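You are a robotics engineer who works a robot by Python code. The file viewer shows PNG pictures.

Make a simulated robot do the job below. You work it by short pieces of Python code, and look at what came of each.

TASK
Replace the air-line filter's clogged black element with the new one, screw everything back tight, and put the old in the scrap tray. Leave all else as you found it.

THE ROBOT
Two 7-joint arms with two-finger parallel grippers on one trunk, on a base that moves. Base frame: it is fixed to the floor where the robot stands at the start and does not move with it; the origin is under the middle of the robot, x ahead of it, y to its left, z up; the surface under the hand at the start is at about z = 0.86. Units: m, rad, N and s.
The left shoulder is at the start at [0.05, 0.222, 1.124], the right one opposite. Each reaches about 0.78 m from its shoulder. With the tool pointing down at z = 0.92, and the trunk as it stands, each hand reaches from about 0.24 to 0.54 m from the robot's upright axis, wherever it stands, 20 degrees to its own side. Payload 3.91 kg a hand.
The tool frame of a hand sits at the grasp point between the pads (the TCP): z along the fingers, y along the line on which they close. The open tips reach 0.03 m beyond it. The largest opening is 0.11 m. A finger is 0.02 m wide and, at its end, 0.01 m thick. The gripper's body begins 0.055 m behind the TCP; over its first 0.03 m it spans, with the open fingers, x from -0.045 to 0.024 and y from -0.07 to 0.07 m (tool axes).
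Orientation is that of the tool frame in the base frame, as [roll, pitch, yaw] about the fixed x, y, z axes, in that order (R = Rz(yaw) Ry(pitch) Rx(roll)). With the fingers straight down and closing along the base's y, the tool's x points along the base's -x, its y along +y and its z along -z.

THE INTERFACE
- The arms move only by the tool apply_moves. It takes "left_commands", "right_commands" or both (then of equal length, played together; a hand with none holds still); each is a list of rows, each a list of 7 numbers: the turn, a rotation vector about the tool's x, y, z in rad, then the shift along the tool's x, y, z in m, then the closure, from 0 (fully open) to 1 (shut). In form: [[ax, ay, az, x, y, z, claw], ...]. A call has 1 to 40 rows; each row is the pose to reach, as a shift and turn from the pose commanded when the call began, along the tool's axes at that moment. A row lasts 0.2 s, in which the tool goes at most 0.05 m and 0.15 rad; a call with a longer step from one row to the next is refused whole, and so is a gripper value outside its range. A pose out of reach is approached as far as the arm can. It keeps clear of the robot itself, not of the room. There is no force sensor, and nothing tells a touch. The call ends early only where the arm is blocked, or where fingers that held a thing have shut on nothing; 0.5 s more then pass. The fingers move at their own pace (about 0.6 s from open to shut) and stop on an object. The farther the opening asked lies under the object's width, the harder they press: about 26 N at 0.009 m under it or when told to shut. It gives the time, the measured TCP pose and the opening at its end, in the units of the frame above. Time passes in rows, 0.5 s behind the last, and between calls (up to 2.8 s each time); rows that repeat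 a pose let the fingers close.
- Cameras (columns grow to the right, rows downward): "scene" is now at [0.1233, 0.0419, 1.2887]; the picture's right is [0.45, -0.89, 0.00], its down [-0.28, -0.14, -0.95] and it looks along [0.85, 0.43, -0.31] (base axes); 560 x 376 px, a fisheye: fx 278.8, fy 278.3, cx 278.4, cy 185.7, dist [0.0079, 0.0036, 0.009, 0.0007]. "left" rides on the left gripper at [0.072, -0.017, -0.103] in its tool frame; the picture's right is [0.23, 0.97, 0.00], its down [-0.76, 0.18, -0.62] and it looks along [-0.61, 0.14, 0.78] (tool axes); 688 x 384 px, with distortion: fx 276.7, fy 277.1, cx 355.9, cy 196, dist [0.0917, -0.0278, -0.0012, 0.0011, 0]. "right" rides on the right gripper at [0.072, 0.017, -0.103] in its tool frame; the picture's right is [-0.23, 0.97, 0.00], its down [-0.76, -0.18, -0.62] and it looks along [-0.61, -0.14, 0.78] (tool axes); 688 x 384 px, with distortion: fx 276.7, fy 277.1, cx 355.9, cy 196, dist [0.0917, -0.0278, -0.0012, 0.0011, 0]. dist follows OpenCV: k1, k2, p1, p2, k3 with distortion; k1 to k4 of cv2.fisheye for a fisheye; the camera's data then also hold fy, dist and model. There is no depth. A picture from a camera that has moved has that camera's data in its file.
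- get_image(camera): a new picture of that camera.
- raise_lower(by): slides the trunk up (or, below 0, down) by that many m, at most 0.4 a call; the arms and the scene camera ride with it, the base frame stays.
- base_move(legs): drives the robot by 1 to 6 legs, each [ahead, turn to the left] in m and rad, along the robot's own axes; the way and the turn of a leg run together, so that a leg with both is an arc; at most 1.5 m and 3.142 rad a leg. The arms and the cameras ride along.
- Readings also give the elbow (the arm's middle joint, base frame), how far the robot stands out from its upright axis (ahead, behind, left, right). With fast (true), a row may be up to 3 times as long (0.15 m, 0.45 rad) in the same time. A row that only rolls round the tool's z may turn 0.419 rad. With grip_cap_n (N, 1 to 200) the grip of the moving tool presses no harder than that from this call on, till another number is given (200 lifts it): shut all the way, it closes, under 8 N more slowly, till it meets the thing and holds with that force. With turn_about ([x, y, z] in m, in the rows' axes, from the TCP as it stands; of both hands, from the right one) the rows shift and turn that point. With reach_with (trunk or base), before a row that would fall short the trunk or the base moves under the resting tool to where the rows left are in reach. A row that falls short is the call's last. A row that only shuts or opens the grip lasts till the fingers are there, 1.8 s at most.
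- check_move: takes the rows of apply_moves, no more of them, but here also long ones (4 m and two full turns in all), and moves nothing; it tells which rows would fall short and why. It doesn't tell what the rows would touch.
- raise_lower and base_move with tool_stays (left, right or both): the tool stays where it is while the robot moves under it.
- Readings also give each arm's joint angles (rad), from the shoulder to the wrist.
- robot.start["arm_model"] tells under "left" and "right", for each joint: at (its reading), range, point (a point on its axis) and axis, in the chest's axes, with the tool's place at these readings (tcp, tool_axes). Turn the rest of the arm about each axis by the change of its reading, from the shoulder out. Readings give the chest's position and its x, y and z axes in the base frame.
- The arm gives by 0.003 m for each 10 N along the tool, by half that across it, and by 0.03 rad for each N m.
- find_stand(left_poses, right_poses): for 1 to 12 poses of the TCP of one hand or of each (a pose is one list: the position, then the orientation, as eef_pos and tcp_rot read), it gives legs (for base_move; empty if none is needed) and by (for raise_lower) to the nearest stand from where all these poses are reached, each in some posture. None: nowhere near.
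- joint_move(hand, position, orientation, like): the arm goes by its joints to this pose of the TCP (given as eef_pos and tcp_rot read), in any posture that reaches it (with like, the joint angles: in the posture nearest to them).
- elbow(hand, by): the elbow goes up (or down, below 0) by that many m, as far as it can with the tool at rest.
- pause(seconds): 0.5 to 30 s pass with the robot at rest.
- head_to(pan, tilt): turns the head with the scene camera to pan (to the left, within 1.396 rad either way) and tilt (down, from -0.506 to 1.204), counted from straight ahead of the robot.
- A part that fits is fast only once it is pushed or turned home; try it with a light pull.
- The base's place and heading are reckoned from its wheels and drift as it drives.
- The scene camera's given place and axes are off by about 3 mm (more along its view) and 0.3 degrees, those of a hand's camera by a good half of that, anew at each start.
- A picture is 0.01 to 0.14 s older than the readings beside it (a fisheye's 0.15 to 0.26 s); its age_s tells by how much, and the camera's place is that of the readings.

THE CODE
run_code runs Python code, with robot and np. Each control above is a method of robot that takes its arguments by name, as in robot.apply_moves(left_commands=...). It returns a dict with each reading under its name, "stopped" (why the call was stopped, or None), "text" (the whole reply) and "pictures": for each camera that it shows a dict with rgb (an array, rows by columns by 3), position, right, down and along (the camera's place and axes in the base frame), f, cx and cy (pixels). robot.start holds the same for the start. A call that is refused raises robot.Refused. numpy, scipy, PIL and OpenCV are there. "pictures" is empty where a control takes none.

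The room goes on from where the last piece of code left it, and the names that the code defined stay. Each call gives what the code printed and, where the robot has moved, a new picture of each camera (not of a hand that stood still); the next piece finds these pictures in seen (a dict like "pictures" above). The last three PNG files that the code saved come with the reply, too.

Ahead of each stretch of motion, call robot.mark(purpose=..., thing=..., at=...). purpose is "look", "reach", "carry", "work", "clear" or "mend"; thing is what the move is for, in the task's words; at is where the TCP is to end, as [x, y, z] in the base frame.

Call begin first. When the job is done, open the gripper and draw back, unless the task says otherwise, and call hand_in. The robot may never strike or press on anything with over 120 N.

Request:
begin()

```text
The code runs in /workdir/runs/start0.
time: 0.0
left_eef_pos: [0.3237, 0.3114, 1.1594]
left_tcp_rot: [-3.141, 0.0, -3.141]
left_grip_width: 0.1098
left_joint angles: [-0.045, 2.218, 0.478, 1.932, 2.321, -1.663, 0.574]
left_elbow: [0.0763, 0.4527, 1.3098]
right_eef_pos: [0.4035, -0.029, 1.1691]
right_tcp_rot: [-3.141, 0.0, 3.14]
right_grip_width: 0.1101
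right_joint angles: [1.922, 0.244, -1.236, 1.447, -1.251, 2.011, -1.808]
right_elbow: [0.3245, -0.273, 1.2338]
trunk travel left (down, up): [-0.366, 0.116]
robot x, y, heading: [0.0017, 0.001, -0.001]
stands out: [0.447, 0.293, 0.529, 0.344]
chest position: [-0.0017, -0.0001, 1.1241]
chest axes: [[1.0, 0.0, 0.0], [0.0, 1.0, 0.0], [0.0, 0.0, 1.0]]
head pan, tilt: [0.466, 0.316]
at 0 s; pictures: scene, right, left
```

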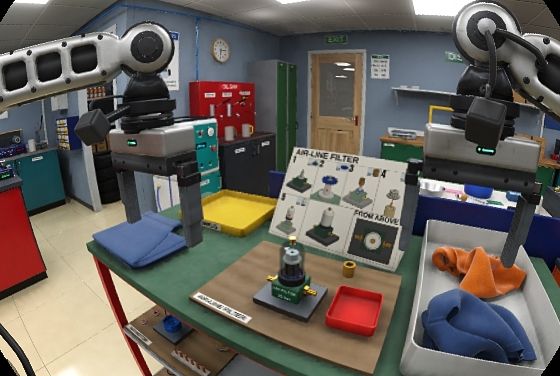

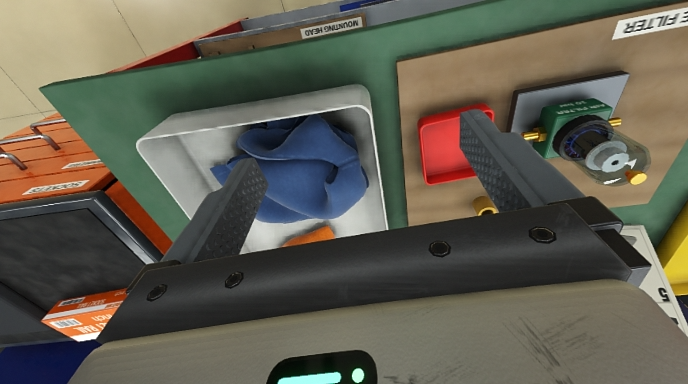

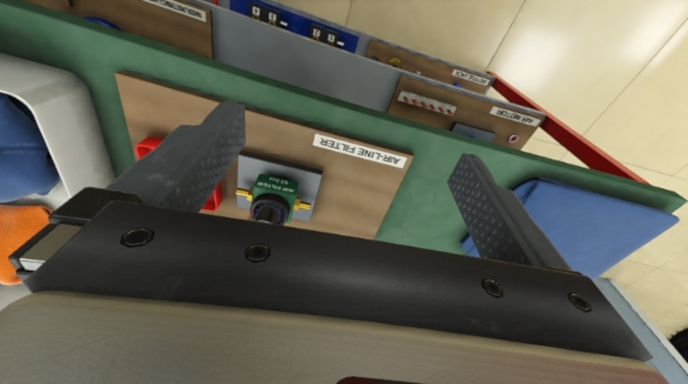

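```python
from PIL import Image
import cv2, json
print(robot.start.keys())
P=robot.start['pictures']
for k,v in P.items():
    print(k,{a:(b if a!='rgb' else b.shape) for a,b in v.items()})
print(json.dumps(robot.start['arm_model'],default=lambda x:np.array(x).tolist()))
def crop(p,box,s,name):
    im=Image.fromarray(np.asarray(p['rgb'] if isinstance(p,dict) else p).astype(np.uint8)).crop(box)
    im=im.resize((int(im.width*s),int(im.height*s)),Image.BICUBIC); im.save(name)
crop(P['scene'],(260,135,420,285),6,'a.png')
crop(P['scene'],(240,225,400,345),7,'b.png')
crop(P['right'],(460,50,688,230),5,'c.png')
```

```text
dict_keys(['stopped', 'text', 'time', 'left_eef_pos', 'left_tcp_rot', 'left_grip_width', 'left_joint angles', 'left_elbow', 'right_eef_pos', 'right_tcp_rot', 'right_grip_width', 'right_joint angles', 'right_elbow', 'trunk travel left (down, up)', 'robot x, y, heading', 'stands out', 'chest position', 'chest axes', 'head pan, tilt', 'pictures', 'arm_model'])
scene {'position': array([0.1233, 0.0419, 1.2887]), 'right': array([ 0.4492, -0.8934,  0.    ]), 'down': array([-0.2772, -0.1394, -0.9507]), 'along': array([ 0.8493,  0.4271, -0.3102]), 'f': 278.8, 'cx': 278.4, 'cy': 185.7, 'fy': 278.3, 'dist': array([0.0079, 0.0036, 0.009 , 0.0007]), 'model': 'fisheye', 'age_s': 0.164, 'rgb': (376, 560, 3)}
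right {'position': array([ 0.3303, -0.0118,  1.2726]), 'right': array([2.287e-01, 9.735e-01, 4.000e-04]), 'down': array([ 0.7612, -0.1791,  0.6233]), 'along': array([ 0.6069, -0.1422, -0.782 ]), 'f': 276.7, 'cx': 355.9, 'cy': 196.0, 'fy': 277.1, 'dist': array([ 0.0917, -0.0278, -0.0012,  0.0011,  0.    ]), 'model': 'radial', 'age_s': 0.039, 'rgb': (384, 688, 3)}
left {'position': array([0.2519, 0.2945, 1.2639]), 'right': array([-2.283e-01,  9.736e-01,  5.000e-04]), 'down': array([0.7624, 0.1784, 0.622 ]), 'along': array([ 0.6055,  0.1425, -0.783 ]), 'f': 276.7, 'cx': 355.9, 'cy': 196.0, 'fy': 277.1, 'dist': array([ 0.0917, -0.0278, -0.0012,  0.0011,  0.    ]), 'model': 'radial', 'age_s': 0.02, 'rgb': (384, 688, 3)}
{"left": {"at": [-0.0452, 2.21744, 0.47735, 1.93138, 2.32059, -1.66365, 0.57474], "range": [[-1.15192, 2.96706], [-0.40143, 2.56563], [-2.56563, 2.56563], [0.03491, 2.51327], [-2.86234, 2.86234], [-2.00713, 2.00713], [-3.00197, 3.00197]], "point": [[0.05, 0.1578, 0.0], [0.05, 0.2222, 0.0], [0.0524, 0.2935, 0.0537], [0.0762, 0.4542, 0.1857], [0.1601, 0.4174, 0.2078], [0.3238, 0.3115, 0.226], [0.3238, 0.3115, 0.171]], "axis": [[0.0, -1.0, 0.0], [0.999, 0.0, -0.0451], [-0.0272, -0.7981, -0.6019], [0.427, 0.5352, -0.7289], [-0.8361, 0.5407, -0.0929], [-0.5431, -0.8397, 0.0002], [0.0, 0.0003, 1.0]], "slides": [false, false, false, false, false, false, false], "tcp": [0.3238, 0.3114, 0.036], "tool_axes": [[-1.0, -0.0006, 0.0], [-0.0006, 1.0, -0.0003], [0.0, -0.0003, -1.0]]}, "right": {"at": [1.92213, 0.24435, -1.23622, 1.44688, -1.2521, 2.00992, -1.80868], "range": [[-1.15192, 2.96706], [-0.40143, 2.56563], [-2.56563, 2.56563], [0.03491, 2.51327], [-2.86234, 2.86234], [-2.00713, 2.00713], [-3.00197, 3.00197]], "point": [[0.05, -0.1578, 0.0], [0.05, -0.2222, 0.0], [0.1313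, -0.2438, 0.0298], [0.3231, -0.2759, 0.1071], [0.3606, -0.2019, 0.152], [0.4024, -0.0297, 0.2353], [0.4024, -0.0297, 0.1803]], "axis": [[0.0, -1.0, 0.0], [0.3442, 0.0, -0.9389], [0.911, -0.2419, 0.334], [-0.3997, -0.3186, 0.8595], [0.2133, 0.8796, 0.4253], [-0.9718, 0.2357, -0.0001], [0.0001, 0.0001, -1.0]], "slides": [false, false, false, false, false, false, false], "tcp": [0.4024, -0.0296, 0.0453], "tool_axes": [[-1.0, 0.0001, -0.0001], [0.0001, 1.0, 0.0001], [0.0001, 0.0001, -1.0]]}}
at 0 s; pictures: a.png, b.png, c.png
```

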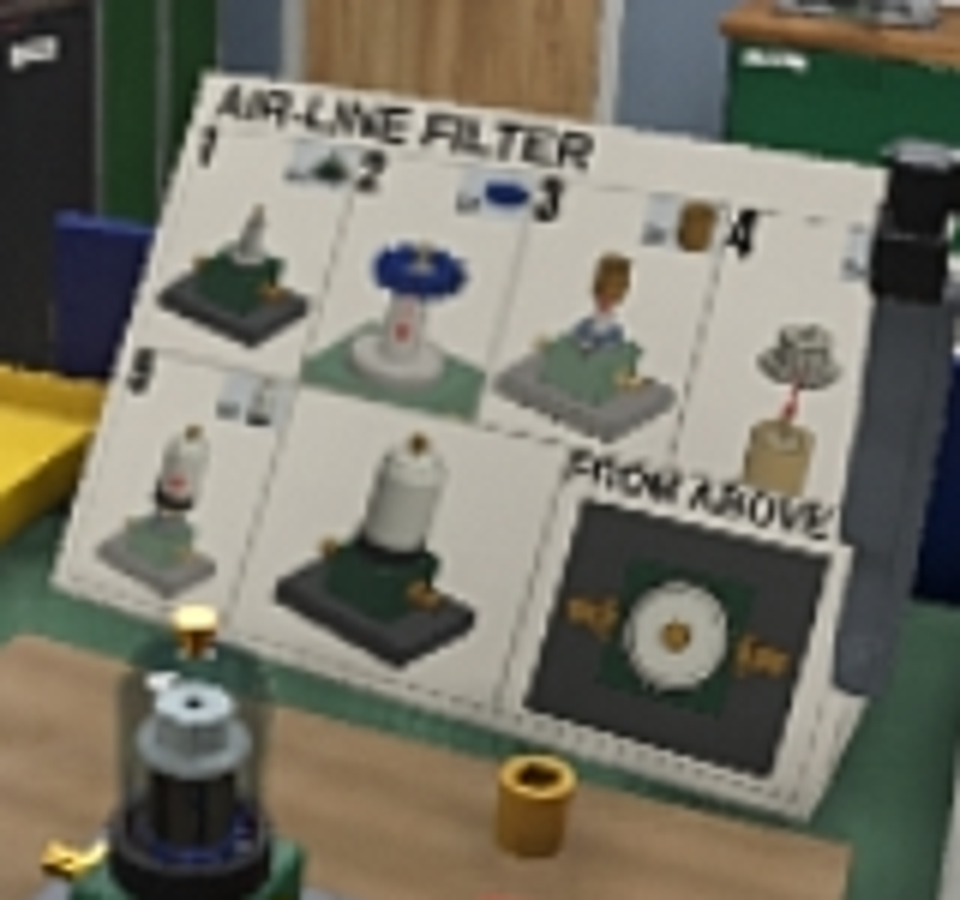

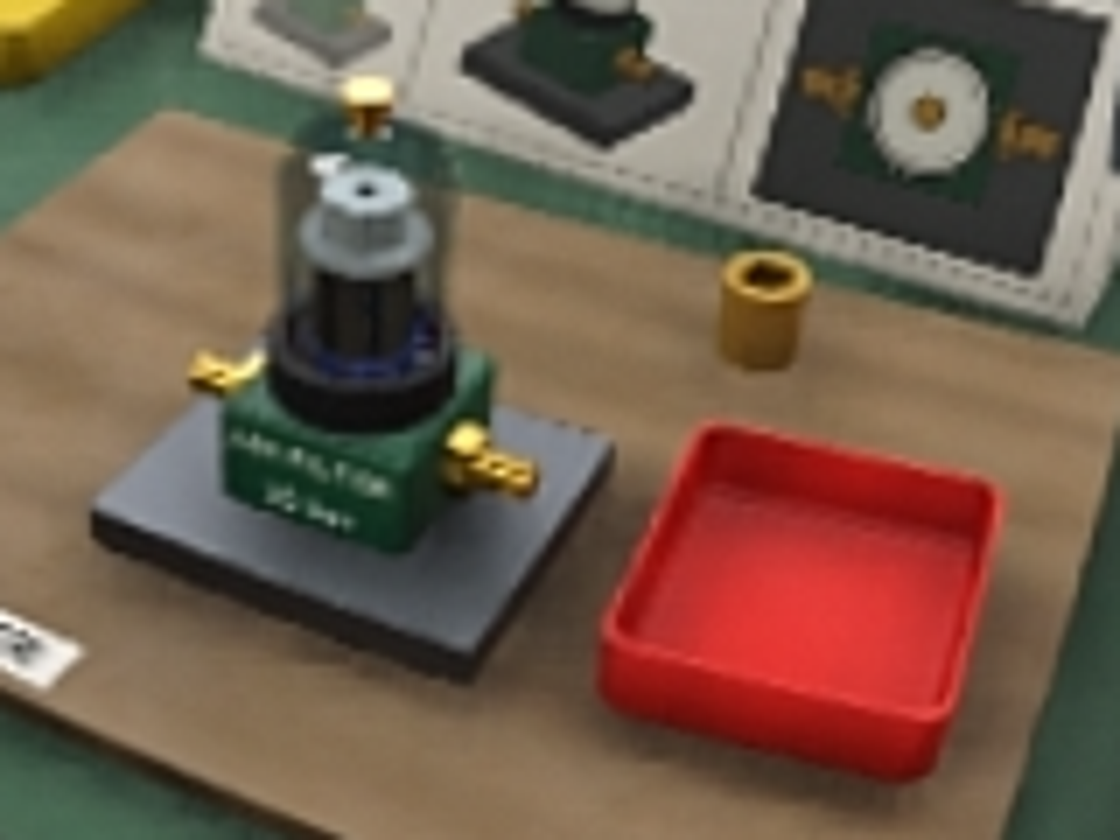

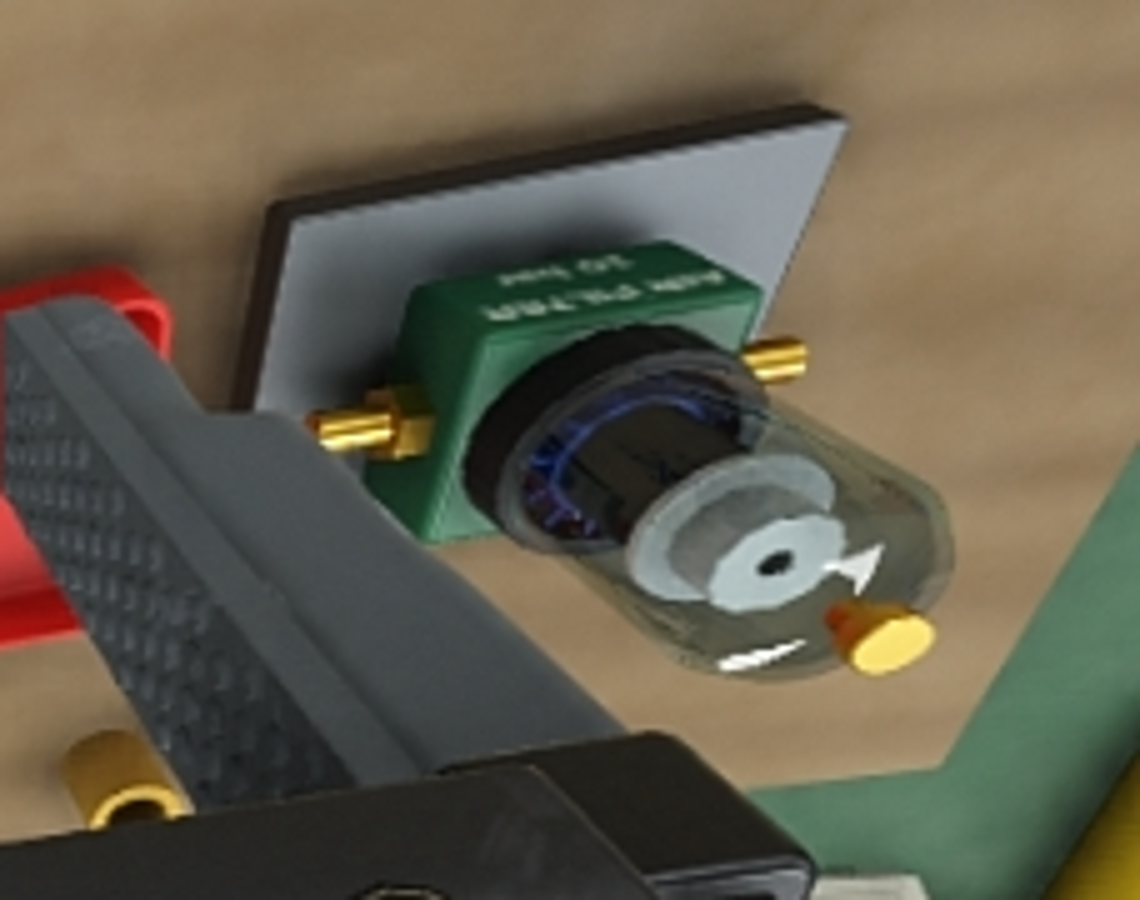

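```python
from scipy.spatial.transform import Rotation as Rot
from scipy.optimize import least_squares
def Kof(p): return np.array([[p['f'],0,p['cx']],[0,p.get('fy',p['f']),p['cy']],[0,0,1.]])
def Rof(p): return np.array([p['right'],p['down'],p['along']],float)
def proj(p,X):
    X=np.atleast_2d(np.array(X,float)); Xc=(X-p['position'])@Rof(p).T
    if p['model']=='fisheye':
        uv,_=cv2.fisheye.projectPoints(Xc.reshape(-1,1,3),np.zeros(3),np.zeros(3),Kof(p),np.array(p['dist'],float))
    else:
        uv,_=cv2.projectPoints(Xc.reshape(-1,1,3),np.zeros(3),np.zeros(3),Kof(p),np.array(p['dist'],float))
    return uv.reshape(-1,2)
def ray(p,uv):
    uv=np.array(uv,float).reshape(-1,1,2)
    if p['model']=='fisheye':
        n=cv2.fisheye.undistortPoints(uv,Kof(p),np.array(p['dist'],float))
    else:
        n=cv2.undistortPointsIter(uv,Kof(p),np.array(p['dist'],float),None,None,(cv2.TERM_CRITERIA_COUNT|cv2.TERM_CRITERIA_EPS,100,1e-9))
    n=n.reshape(-1,2); d=np.c_[n,np.ones(len(n))]@Rof(p); d/=np.linalg.norm(d,axis=1)[:,None]
    return d[0] if len(d)==1 else d
def onz(p,uv,z):
    d=ray(p,uv); return p['position']+d*(z-p['position'][2])/d[2]
def tri(obs):
    A=np.zeros((3,3));b=np.zeros(3)
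    for p,uv in obs:
        d=ray(p,uv);M=np.eye(3)-np.outer(d,d);A+=M;b+=M@p['position']
    X=np.linalg.solve(A,b)
    return X,[np.round(proj(p,X)[0]-uv,1) for p,uv in obs]
def avg(cam,n=8):
    ims=[]
    for i in range(n):
        r=robot.get_image(camera=cam); p=r['pictures'][cam]; ims.append(p['rgb'].astype(float))
    p=dict(p); p['rgb']=np.mean(ims,0); return p
def crop(p,box,s,name=None,gam=1.0):
    a=np.asarray(p['rgb'] if isinstance(p,dict) else p).astype(float)
    a=255*(np.clip(a,0,255)/255)**gam
    im=Image.fromarray(a.astype(np.uint8)).crop(box)
    im=im.resize((int(im.width*s),int(im.height*s)),Image.LANCZOS)
    if name: im.save(name)
    return im
def c2p(xy,box,s): return np.array([box[0]+(xy[0]+.5)/s-.5, box[1]+(xy[1]+.5)/s-.5])
S0=avg('scene');R0=avg('right');L0=avg('left')
print(S0['position'],R0['position'],L0['position'])
crop(S0,(180,170,300,250),8,'a.png')
crop(S0,(0,0,560,376),2.5,'b.png')
crop(L0,(110,60,430,240),4,'c.png')
```

```text
[0.1233 0.0419 1.2887] [ 0.3303 -0.0118  1.2726] [0.2519 0.2945 1.2639]
at 0 s; pictures: a.png, b.png, c.png
```

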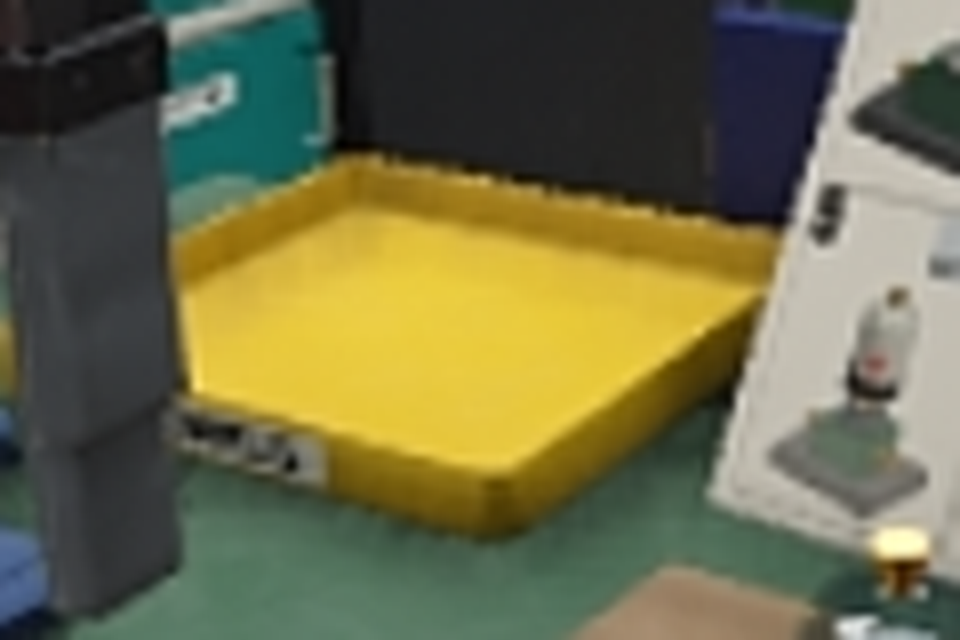

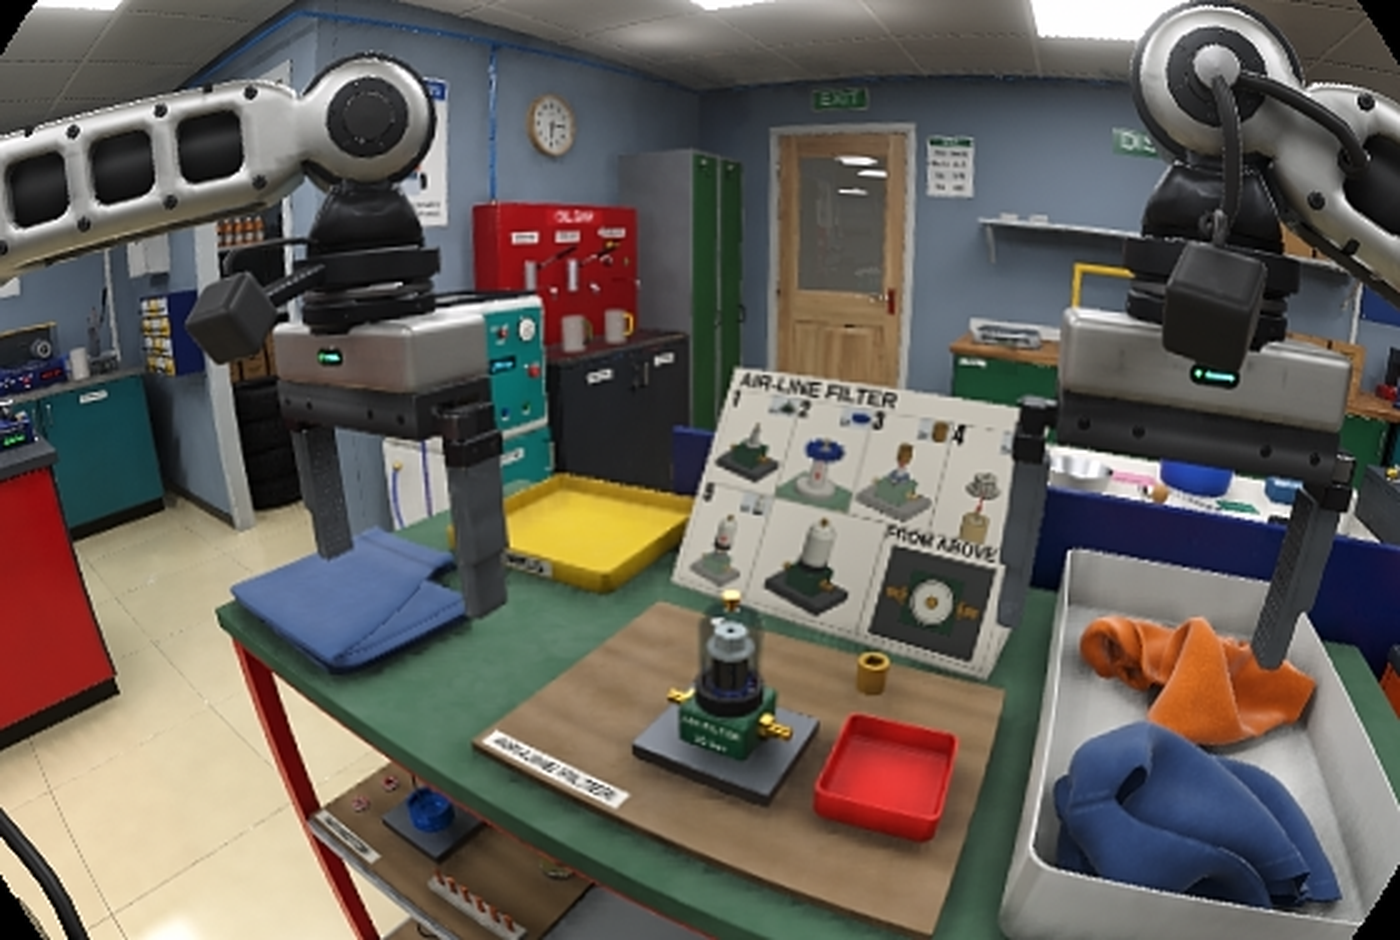

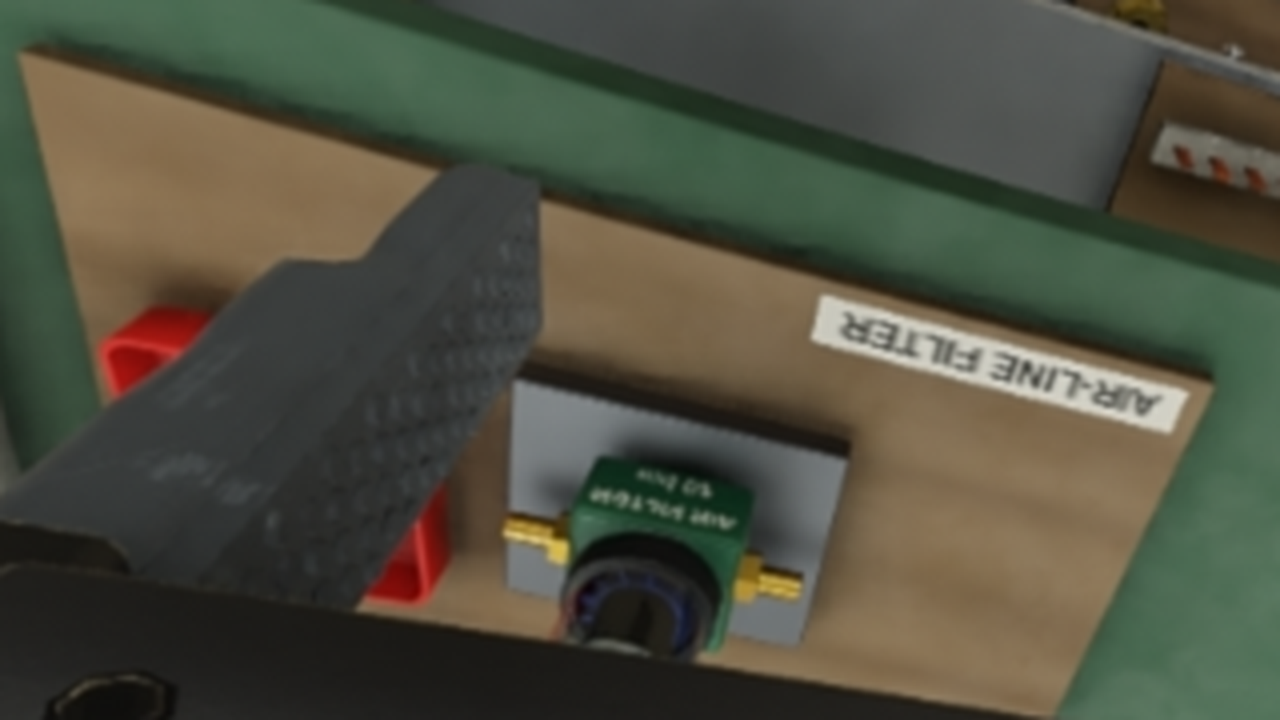

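```python
bs,ss=(240,225,400,345),7; br,sr=(460,50,688,230),5; bl,sl=(110,60,430,240),4
s=lambda x,y:(S0,c2p((x,y),bs,ss)); r_=lambda x,y:(R0,c2p((x,y),br,sr)); l=lambda x,y:(L0,c2p((x,y),bl,sl))
np.set_printoptions(precision=4,suppress=True)
print('plate NL',tri([s(92,512),r_(848,122),l(848,455)]))
print('plate NR',tri([s(472,655),r_(292,218),l(513,378)]))
print('plate FR',tri([s(616,440),l(507,585)]))
print('knob',tri([s(367,90),r_(893,643)]))
print('nut',tri([s(367,188),r_(776,562)]))
print('new top',tri([s(766,272),r_(140,815)]))
print('board NR',tri([(S0,np.array([933,932])/2.5),(R0,np.array([397,62])),l(20,52)]))
print('board NL',tri([(S0,np.array([473,742])/2.5),l(1213,383)]))
print('board FL',tri([s(165,113),r_(943,765)]))
for nm,uv in dict(yel_near=(240.5,237),yel_lab=(211,226)).items(): print(nm,onz(S0,uv,0.86))
```

```text
plate NL (array([0.5165, 0.2997, 0.8815]), [array([ 0.9, -0.4]), array([-0.3, -3. ]), array([0.8, 1.4])])
plate NR (array([0.5066, 0.1694, 0.8855]), [array([ 1.1, -0.6]), array([ 0. , -1.9]), array([1. , 0.5])])
plate FR (array([0.6108, 0.1638, 0.8891]), [array([ 0. , -0.1]), array([ 0.1, -0.1])])
knob (array([0.5722, 0.2369, 1.0199]), [array([0.2, 0.4]), array([1.1, 0.4])])
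nut (array([0.572 , 0.2361, 0.9875]), [array([0.2, 0.3]), array([0.8, 0.3])])
new top (array([0.7128, 0.1405, 0.8973]), [array([0.1, 0.1]), array([0.3, 0.1])])
board NR (array([0.432 , 0.0183, 0.8709]), [array([ 0. , -0.5]), array([-1.1, -2.1]), array([1.1, 1.7])])
board NL (array([0.4567, 0.4387, 0.8648]), [array([-0.1,  0. ]), array([-0. ,  0.1])])
board FL (array([0.7957, 0.4349, 0.852 ]), [array([-0.2, -0.4]), array([-0.9, -0.4])])
yel_near [0.7685 0.5022 0.86  ]
yel_lab [0.7847 0.6382 0.86  ]
at 0 s; pictures: none, as the robot has not moved
```

```python
for uv in [(40,87),(200,57),(400,22)]: print('R edge',onz(R0,uv,0.86))
for uv in [(686,203),(430,128),(300,92)]: print('L edge',onz(L0,uv,0.86))
for uv in [(218,610),(420,742),(760,935)]: print('S edge',onz(S0,np.array(uv)/2.5,0.86))
for uv in [(605,630),(945,715),(1000,480),(705,425)]: print('red rim',onz(S0,c2p(uv,bs,ss),0.895))
for uv in [(672,580),(993,678)]: print('card foot',onz(S0,np.array(uv)/2.5,0.86))
D=[-3.1416,0,3.1416]
Lp=[[0.57,0.235,0.97]+D,[0.57,0.235,1.10]+D,[0.56,0.37,0.92]+D]
Rp=[[0.57,0.235,0.96]+D,[0.57,0.235,1.05]+D,[0.57,0.08,0.91]+D,[0.713,0.14,0.90]+D]
print(robot.find_stand(left_poses=Lp)['text'])
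print(robot.find_stand(left_poses=Lp+Rp)['text'])
print(robot.find_stand(left_poses=Lp,right_poses=Rp)['text'])
print(robot.find_stand(right_poses=Rp[2:])['text'])
```

```text
R edge [ 0.3646 -0.4676  0.86  ]
R edge [ 0.3747 -0.2343  0.86  ]
R edge [0.3943 0.0295 0.86  ]
L edge [0.4473 0.9412 0.86  ]
L edge [0.4079 0.4488 0.86  ]
L edge [0.3992 0.2478 0.86  ]
S edge [0.4412 0.9226 0.86  ]
S edge [0.4313 0.4858 0.86  ]
S edge [0.3941 0.1294 0.86  ]
red rim [0.5192 0.1373 0.895 ]
red rim [0.5196 0.0394 0.895 ]
red rim [0.6273 0.0415 0.895 ]
red rim [0.6216 0.1378 0.895 ]
card foot [0.8415 0.4386 0.86  ]
card foot [0.7792 0.0156 0.86  ]
legs: [[0.075, 0.0]]
by: 0.0
legs: [[0.075, 0.0], [0.0, -0.524]]
by: 0.0
legs: None
by: None
legs: [[0.075, 0.0], [0.0, 1.047]]
by: 0.0
at 0 s; pictures: scene
```

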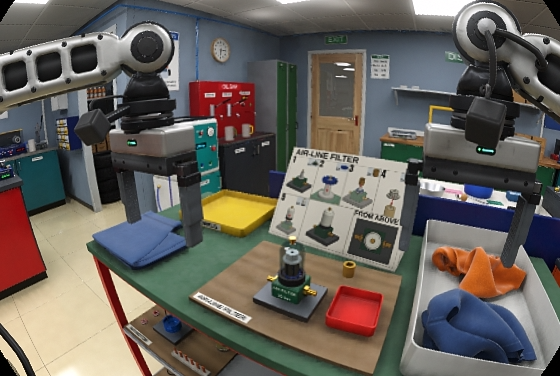

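```python
def Rm(rpy): return Rot.from_euler('xyz',rpy).as_matrix()
def Rdown(yaw): return Rot.from_euler('z',yaw).as_matrix()@np.diag([-1.,1,-1])
st=robot.start
p0=np.array(st['left_eef_pos']);R0m=Rm(st['left_tcp_rot'])
def row(p0,R0,p,R,c): return list(Rot.from_matrix(R0.T@R).as_rotvec())+list(R0.T@(np.array(p)-p0))+[c]
for d in (0.46,0.5,0.53,0.56,0.58):
    p=[0.05+d*np.cos(0.3),0.222+d*np.sin(0.3),0.90]
    print(d,robot.check_move(left_commands=[row(p0,R0m,p,Rdown(0),0)])['text'])
```

```text
0.46 every row is in reach
0.5 every row is in reach
0.53 left hand would fall short: row 1 (row 1: joint 1, 2 at its end (1 is at the shoulder); short by 0.004 m and 0.0 rad; another posture of the arm reaches the last pose; with reach_with the robot looks for a place from which the rows are in reach)
0.56 left hand would fall short: row 1 (row 1: joint 1, 2 at its end (1 is at the shoulder); short by 0.033 m and 0.0 rad; another posture of the arm reaches the last pose; with reach_with the robot looks for a place from which the rows are in reach)
0.58 left hand would fall short: row 1 (row 1: joint 1, 2 at its end (1 is at the shoulder); short by 0.052 m and 0.0 rad; another posture of the arm reaches the last pose; with reach_with the robot looks for a place from which the rows are in reach)
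at 0 s; pictures: scene
```

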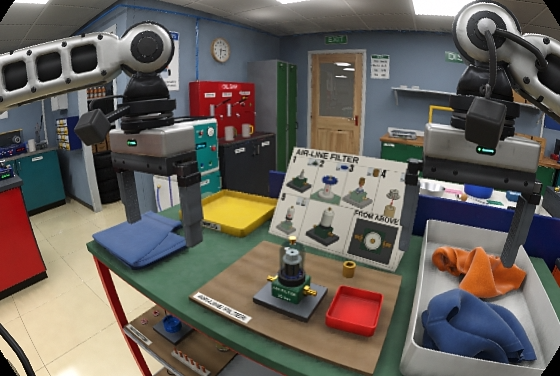

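```python
# dry check in the frame the robot will have after the arc
h=-0.5; b=np.array([0.0748,-0.019,0]); Rh=Rot.from_euler('z',h).as_matrix()
pts=[[0.572,0.236,1.09],[0.572,0.236,0.97],[0.572,0.236,1.09],[0.58,0.37,1.05],[0.58,0.37,0.92],[0.572,0.236,1.05],[0.57,0.09,0.91],[0.713,0.14,0.95],[0.713,0.14,0.895],[0.713,0.14,1.0],[0.572,0.236,1.05]]
t=robot.check_move(left_commands=[row(p0,R0m,Rh.T@(np.array(p)-b),Rdown(0),0) for p in pts])['text'];print(t)
if 'every row' in t:
    robot.mark(purpose='reach',thing='air-line filter',at=[0.508,0.10,1.159])
    r=robot.base_move(legs=[[0.078,-0.5]]);print(r['text'])
    r=robot.head_to(pan=0.97,tilt=0.55);print(r['text'])
```

```text
every row is in reach
time: 2.1
left_eef_pos: [0.514, 0.0845, 1.1603]
left_tcp_rot: [-3.141, 0.001, 2.612]
left_grip_width: 0.1098
left_joint angles: [-0.045, 2.217, 0.476, 1.932, 2.321, -1.663, 0.574]
left_elbow: [0.3726, 0.3305, 1.308]
right_eef_pos: [0.4094, -0.25, 1.1699]
right_tcp_rot: [3.141, 0.001, 2.612]
right_grip_width: 0.1101
right_joint angles: [1.922, 0.244, -1.236, 1.447, -1.251, 2.011, -1.808]
right_elbow: [0.2166, -0.423, 1.2318]
trunk travel left (down, up): [-0.366, 0.116]
robot x, y, heading: [0.0801, -0.0189, -0.528]
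stands out: [0.447, 0.293, 0.529, 0.344]
chest position: [0.0778, -0.021, 1.1253]
chest axes: [[0.863, -0.5052, 0.0], [0.5052, 0.863, 0.0002], [-0.0001, -0.0002, 1.0]]
head pan, tilt: [0.466, 0.316]
time: 3.5
left_eef_pos: [0.5144, 0.0844, 1.1603]
left_tcp_rot: [-3.141, 0.001, 2.612]
left_grip_width: 0.1098
left_joint angles: [-0.045, 2.217, 0.478, 1.932, 2.321, -1.663, 0.574]
left_elbow: [0.3726, 0.3305, 1.308]
right_eef_pos: [0.4096, -0.2501, 1.17]
right_tcp_rot: [3.141, 0.001, 2.61]
right_grip_width: 0.1101
right_joint angles: [1.922, 0.244, -1.236, 1.447, -1.251, 2.011, -1.808]
right_elbow: [0.2166, -0.423, 1.2318]
trunk travel left (down, up): [-0.366, 0.116]
robot x, y, heading: [0.0803, -0.019, -0.53]
stands out: [0.447, 0.293, 0.529, 0.344]
chest position: [0.078, -0.0209, 1.1253]
chest axes: [[0.8628, -0.5056, 0.0], [0.5056, 0.8628, 0.0], [0.0, 0.0, 1.0]]
head pan, tilt: [0.97, 0.552]
at 3 s; pictures: scene, right, left
```

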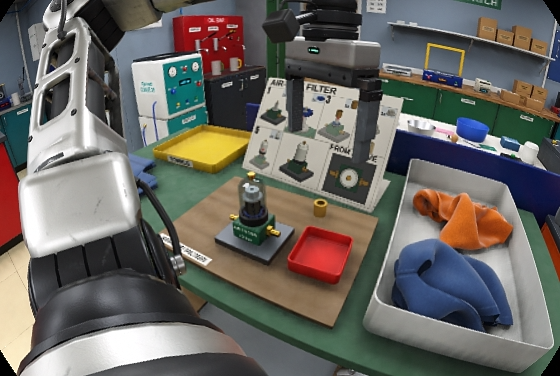

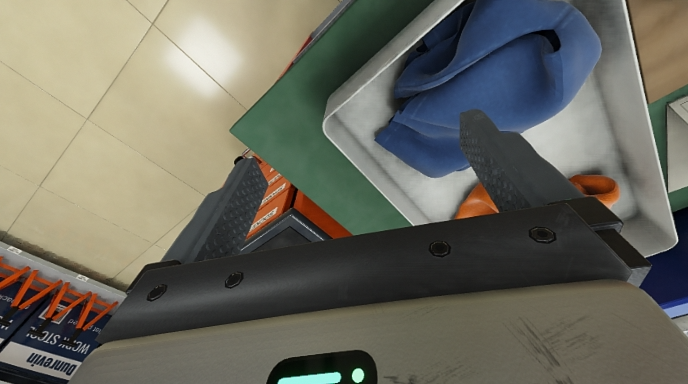

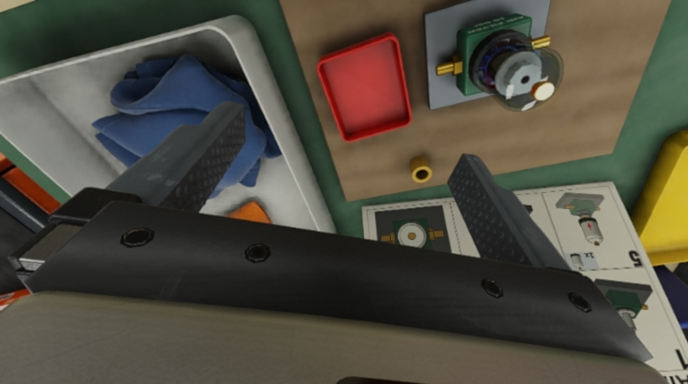

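```python
S1=avg('scene',12);L1=avg('left',8)
crop(S1,(150,140,220,185),14,'a.png')
bs,ss=(205,160,365,290),7
crop(S1,bs,ss,'b.png')
bl,sl=(310,0,580,195),4.5
crop(L1,bl,sl,'c.png')
print(S1['position'],L1['position'])
```

```text
[ 0.1932 -0.0029  1.2671] [0.4438 0.1054 1.2638]
at 3 s; pictures: a.png, b.png, c.png
```

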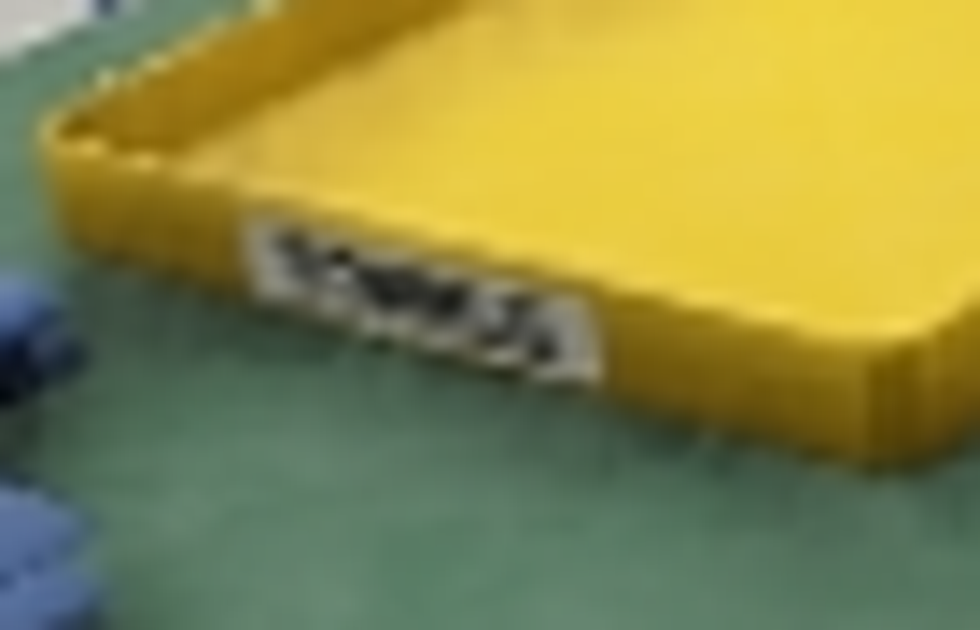

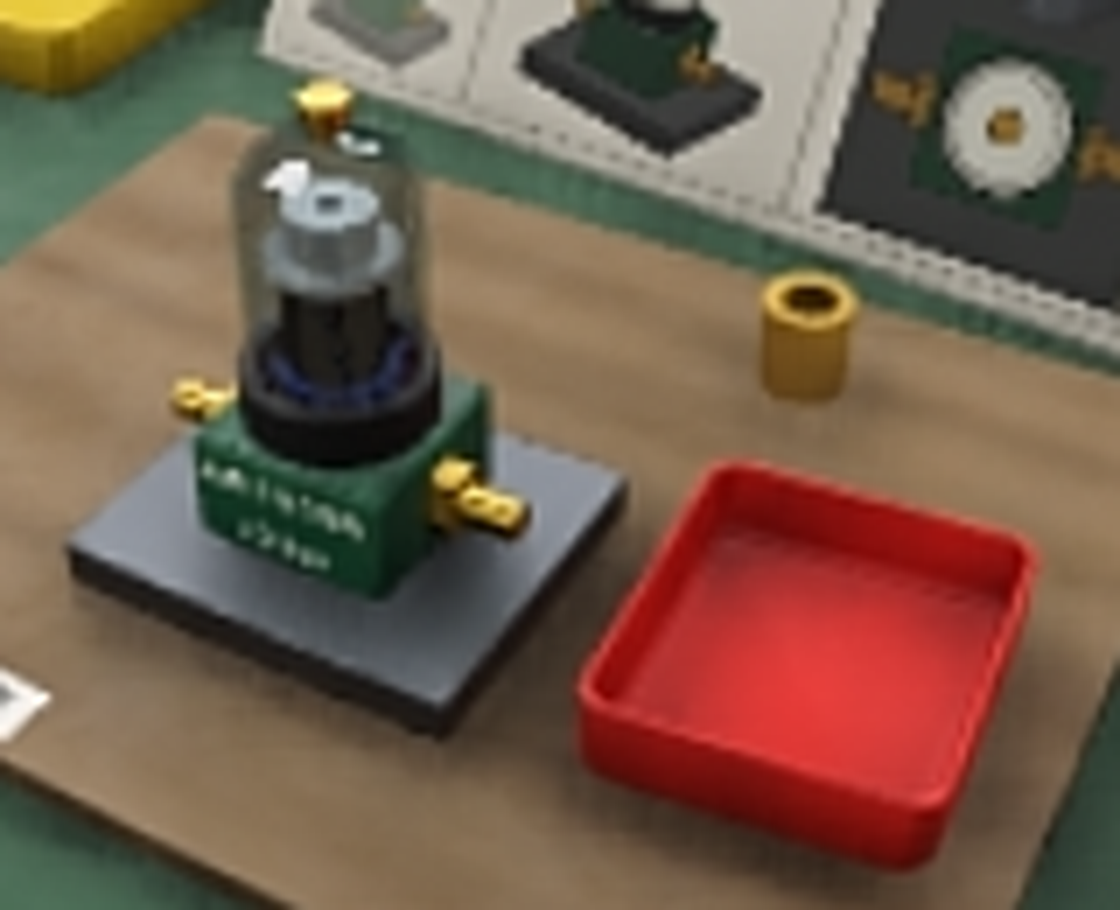

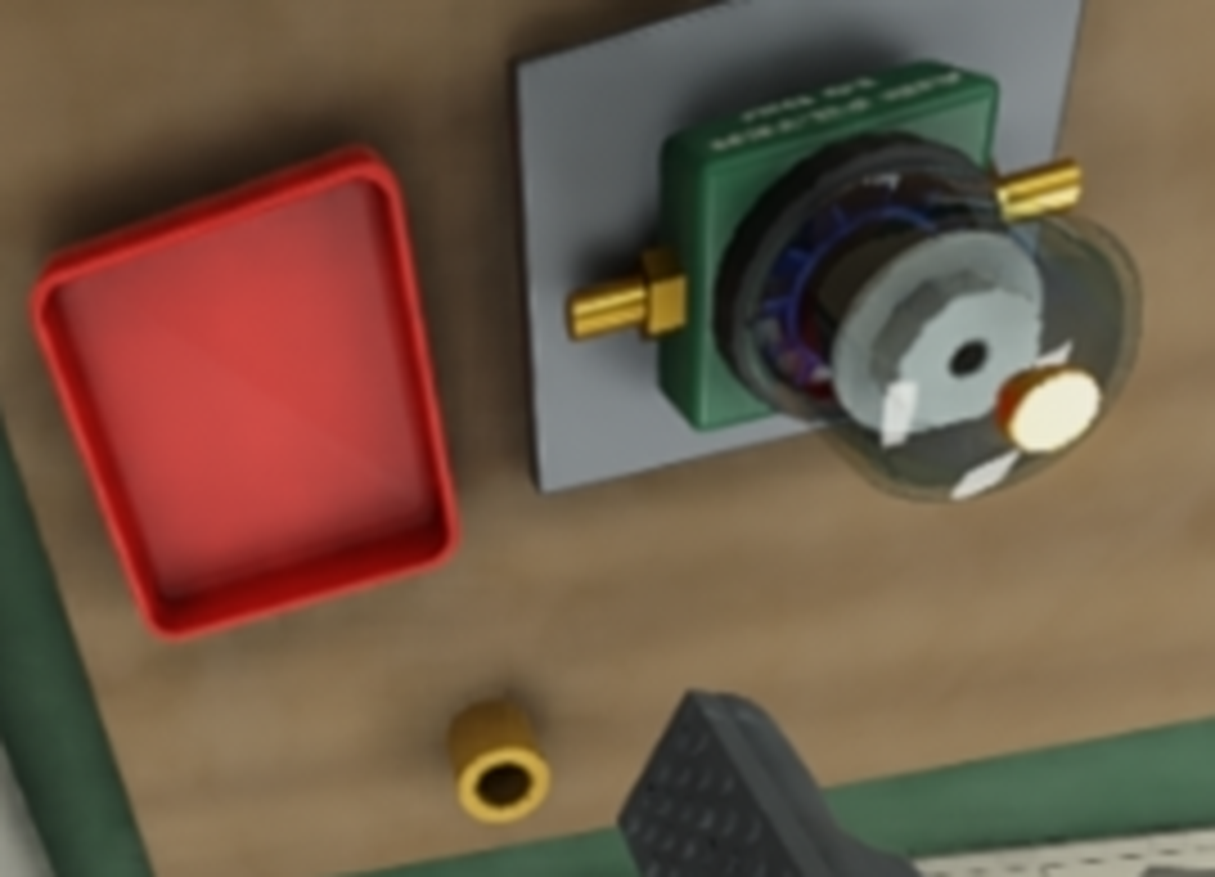

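```python
s=lambda x,y:(S1,c2p((x,y),bs,ss)); l=lambda x,y:(L1,c2p((x,y),bl,sl))
O={}
O['knob']=[s(324,97),l(1054,410)]
O['nut']=[s(329,203),l(967,358)]
O['new']=[s(810,298),l(503,785)]
O['pNR']=[s(441,708),l(518,65)]
O['pFR']=[s(627,480),l(541,491)]
for k in O: print(k,tri(O[k]))
# widths
def width(p,a,b,X):
    return np.arccos(ray(p,a)@ray(p,b))*np.linalg.norm(np.array(X)-p['position'])
Xn=tri(O['nut'])[0];Xe=tri(O['new'])[0]
print('bowl',width(S1,s(231,215)[1],s(428,205)[1],Xn),'nut',width(S1,s(279,206)[1],s(380,202)[1],Xn),'flange',width(S1,s(263,252)[1],s(402,246)[1],Xn-[0,0,.015]),'ring',width(S1,s(240,385)[1],s(441,375)[1],Xn-[0,0,.05]),'elem',width(S1,s(761,298)[1],s(859,298)[1],Xe),width(L1,l(457,790)[1],l(550,780)[1],Xe),'bore',width(L1,l(474,788)[1],l(532,782)[1],Xe))
def state(r=None):
    global cur
    if r is None: r=robot.get_image(camera='scene')
    cur=r; return np.array(r['left_eef_pos']),Rm(r['left_tcp_rot'])
print(robot.get_image(camera='scene').keys())
pc,Rc=state(r)
def yaw_of(R): return np.arctan2(-R[1,0],-R[0,0])
y0=yaw_of(Rc);print(y0)
for sg in (-1,1):
    ys=[y0+sg*a for a in np.arange(0,4.6,0.2)]
    rows=[row(pc,Rc,[Xn[0],Xn[1],0.98],Rdown(y),0) for y in ys]
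    print(np.round(ys,2),robot.check_move(left_commands=rows)['text'][:600])
```

```text
knob (array([0.5658, 0.2278, 1.0255]), [array([-0.3, -0.1]), array([-0.7,  0.3])])
nut (array([0.5656, 0.2276, 0.9935]), [array([-0.1, -0. ]), array([-0.1,  0. ])])
new (array([0.707 , 0.1317, 0.902 ]), [array([ 0.4, -0.1]), array([ 0.5, -0.4])])
pNR (array([0.506 , 0.1666, 0.8861]), [array([ 0., -0.]), array([ 0.1, -0. ])])
pFR (array([0.6155, 0.1593, 0.8843]), [array([-0., -0.]), array([ 0., -0.])])
bowl 0.05217849809215617 nut 0.026738521688702176 flange 0.037375805595967156 ring 0.05604633378088876 elem 0.03233029919482976 0.031191847318052 bore 0.01945517503293471
dict_keys(['stopped', 'text', 'taken', 'pictures'])
-0.529592653589793
[-0.53 -0.73 -0.93 -1.13 -1.33 -1.53 -1.73 -1.93 -2.13 -2.33 -2.53 -2.73
 -2.93 -3.13 -3.33 -3.53 -3.73 -3.93 -4.13 -4.33 -4.53 -4.73 -4.93] every row is in reach
[-0.53 -0.33 -0.13  0.07  0.27  0.47  0.67  0.87  1.07  1.27  1.47  1.67
  1.87  2.07  2.27  2.47  2.67  2.87  3.07  3.27  3.47  3.67  3.87] every row is in reach
at 3 s; pictures: scene
```

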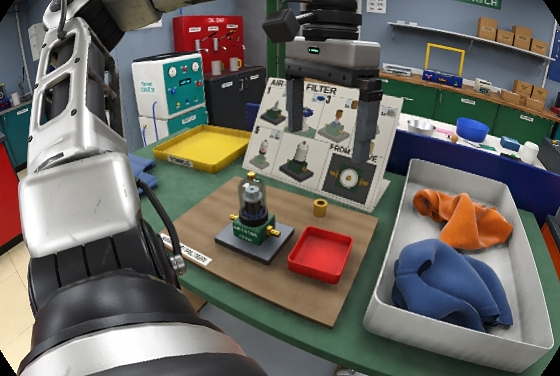

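```python
C=dict(p=pc.copy(),R=Rc.copy(),yaw=y0,c=0.0)
LOG=[]
def cl(w): return float(np.clip(1-w/0.11,0,1))
def play(poses,**kw):
    """poses: list of (p,yaw,claw)"""
    rows=[row(C['p'],C['R'],p,Rdown(y),float(c)) for p,y,c in poses]
    r=robot.apply_moves(left_commands=[[float(v) for v in x] for x in rows],**kw)
    p,y,c=poses[-1]; C.update(p=np.array(p,float),R=Rdown(y),yaw=y,c=c)
    pm=np.array(r['left_eef_pos']);Rr=Rm(r['left_tcp_rot'])
    er=Rot.from_matrix(Rr@C['R'].T).as_rotvec()
    LOG.append((C['p'].copy(),y,c,pm,er,r['left_grip_width'],r['left_joint angles']))
    print('t',r['time'],'cmd',C['p'],round(y,3),'err mm',np.round((pm-C['p'])*1e3,1),'rot err',np.round(er,3),'w',r['left_grip_width'],'j',r['left_joint angles'],'chest z',r['chest position'][2],'STOP' if r['stopped'] else '',r['stopped'] or '')
    global last; last=r
    return r
def path(wps,v=0.04,w=0.135,blend=0.0):
    """wps: list of (p,yaw,claw); eased, corner-rounded rows from the commanded pose"""
    Q=np.array([list(C['p'])+[C['yaw'],C['c']]]+[list(p)+[y,c] for p,y,c in wps],float)
    d=[max(np.linalg.norm(b[:3]-a[:3])/v,abs(b[3]-a[3])/w,1e-3) for a,b in zip(Q[:-1],Q[1:])]
    S=np.r_[0,np.cumsum(d)];T=S[-1]
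    n=int(np.ceil(T+1.0)); 
    sp=np.ones(n)
    if n>=2: sp[0]=0.55; sp[-1]=0.45
    s_=np.cumsum(sp)/sp.sum()*T
    f=lambda s:np.array([np.interp(s,S,Q[:,k]) for k in range(5)])
    out=[]
    for s in s_:
        b=min(blend,s,T-s)
        q=np.mean([f(s+u*b) for u in np.linspace(-1,1,9)],0)
        out.append((q[:3],q[3],q[4]))
    return out
def go(p,y=None,c=None,v=0.04,w=0.135,**kw):
    return play(path([(p,C['yaw'] if y is None else y,C['c'] if c is None else c)],v,w),**kw)
AX=np.array([0.5657,0.2277])
robot.mark(purpose='reach',thing='filter bowl',at=[AX[0],AX[1],0.985])
go([AX[0],AX[1],1.085],-1.7)
L2=avg('left',6)
```

```text
t 6.0 cmd [0.5657 0.2277 1.085 ] -1.7 err mm [-0.9 -1.   0.1] rot err [ 0.     0.002 -0.005] w 0.1098 j [0.593, 1.868, -0.278, 1.897, 1.92, -1.799, -0.935] chest z 1.125
at 6 s; pictures: scene, left
```

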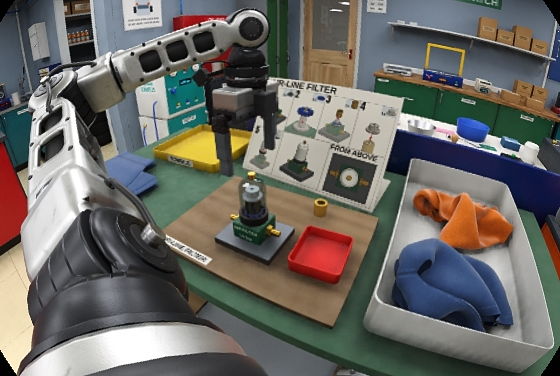

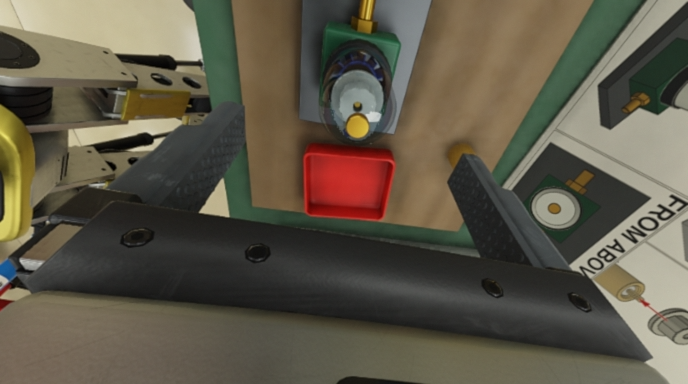

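```python
go([AX[0],AX[1],1.04],-3.45,cl(0.09))
L3=avg('left',6)
b2=(305,20,415,155);b3=(295,40,425,200)
crop(L2,b2,7,'a.png');crop(L3,b3,6,'b.png')
```

```text
t 9.2 cmd [0.5657 0.2277 1.04  ] -3.45 err mm [-0.2 -2.1  0.5] rot err [ 0.001  0.003 -0.007] w 0.0898 j [0.771, 1.833, -0.553, 1.965, 1.838, -1.712, -2.676] chest z 1.1257
at 9 s; pictures: scene, left, a.png, b.png
```

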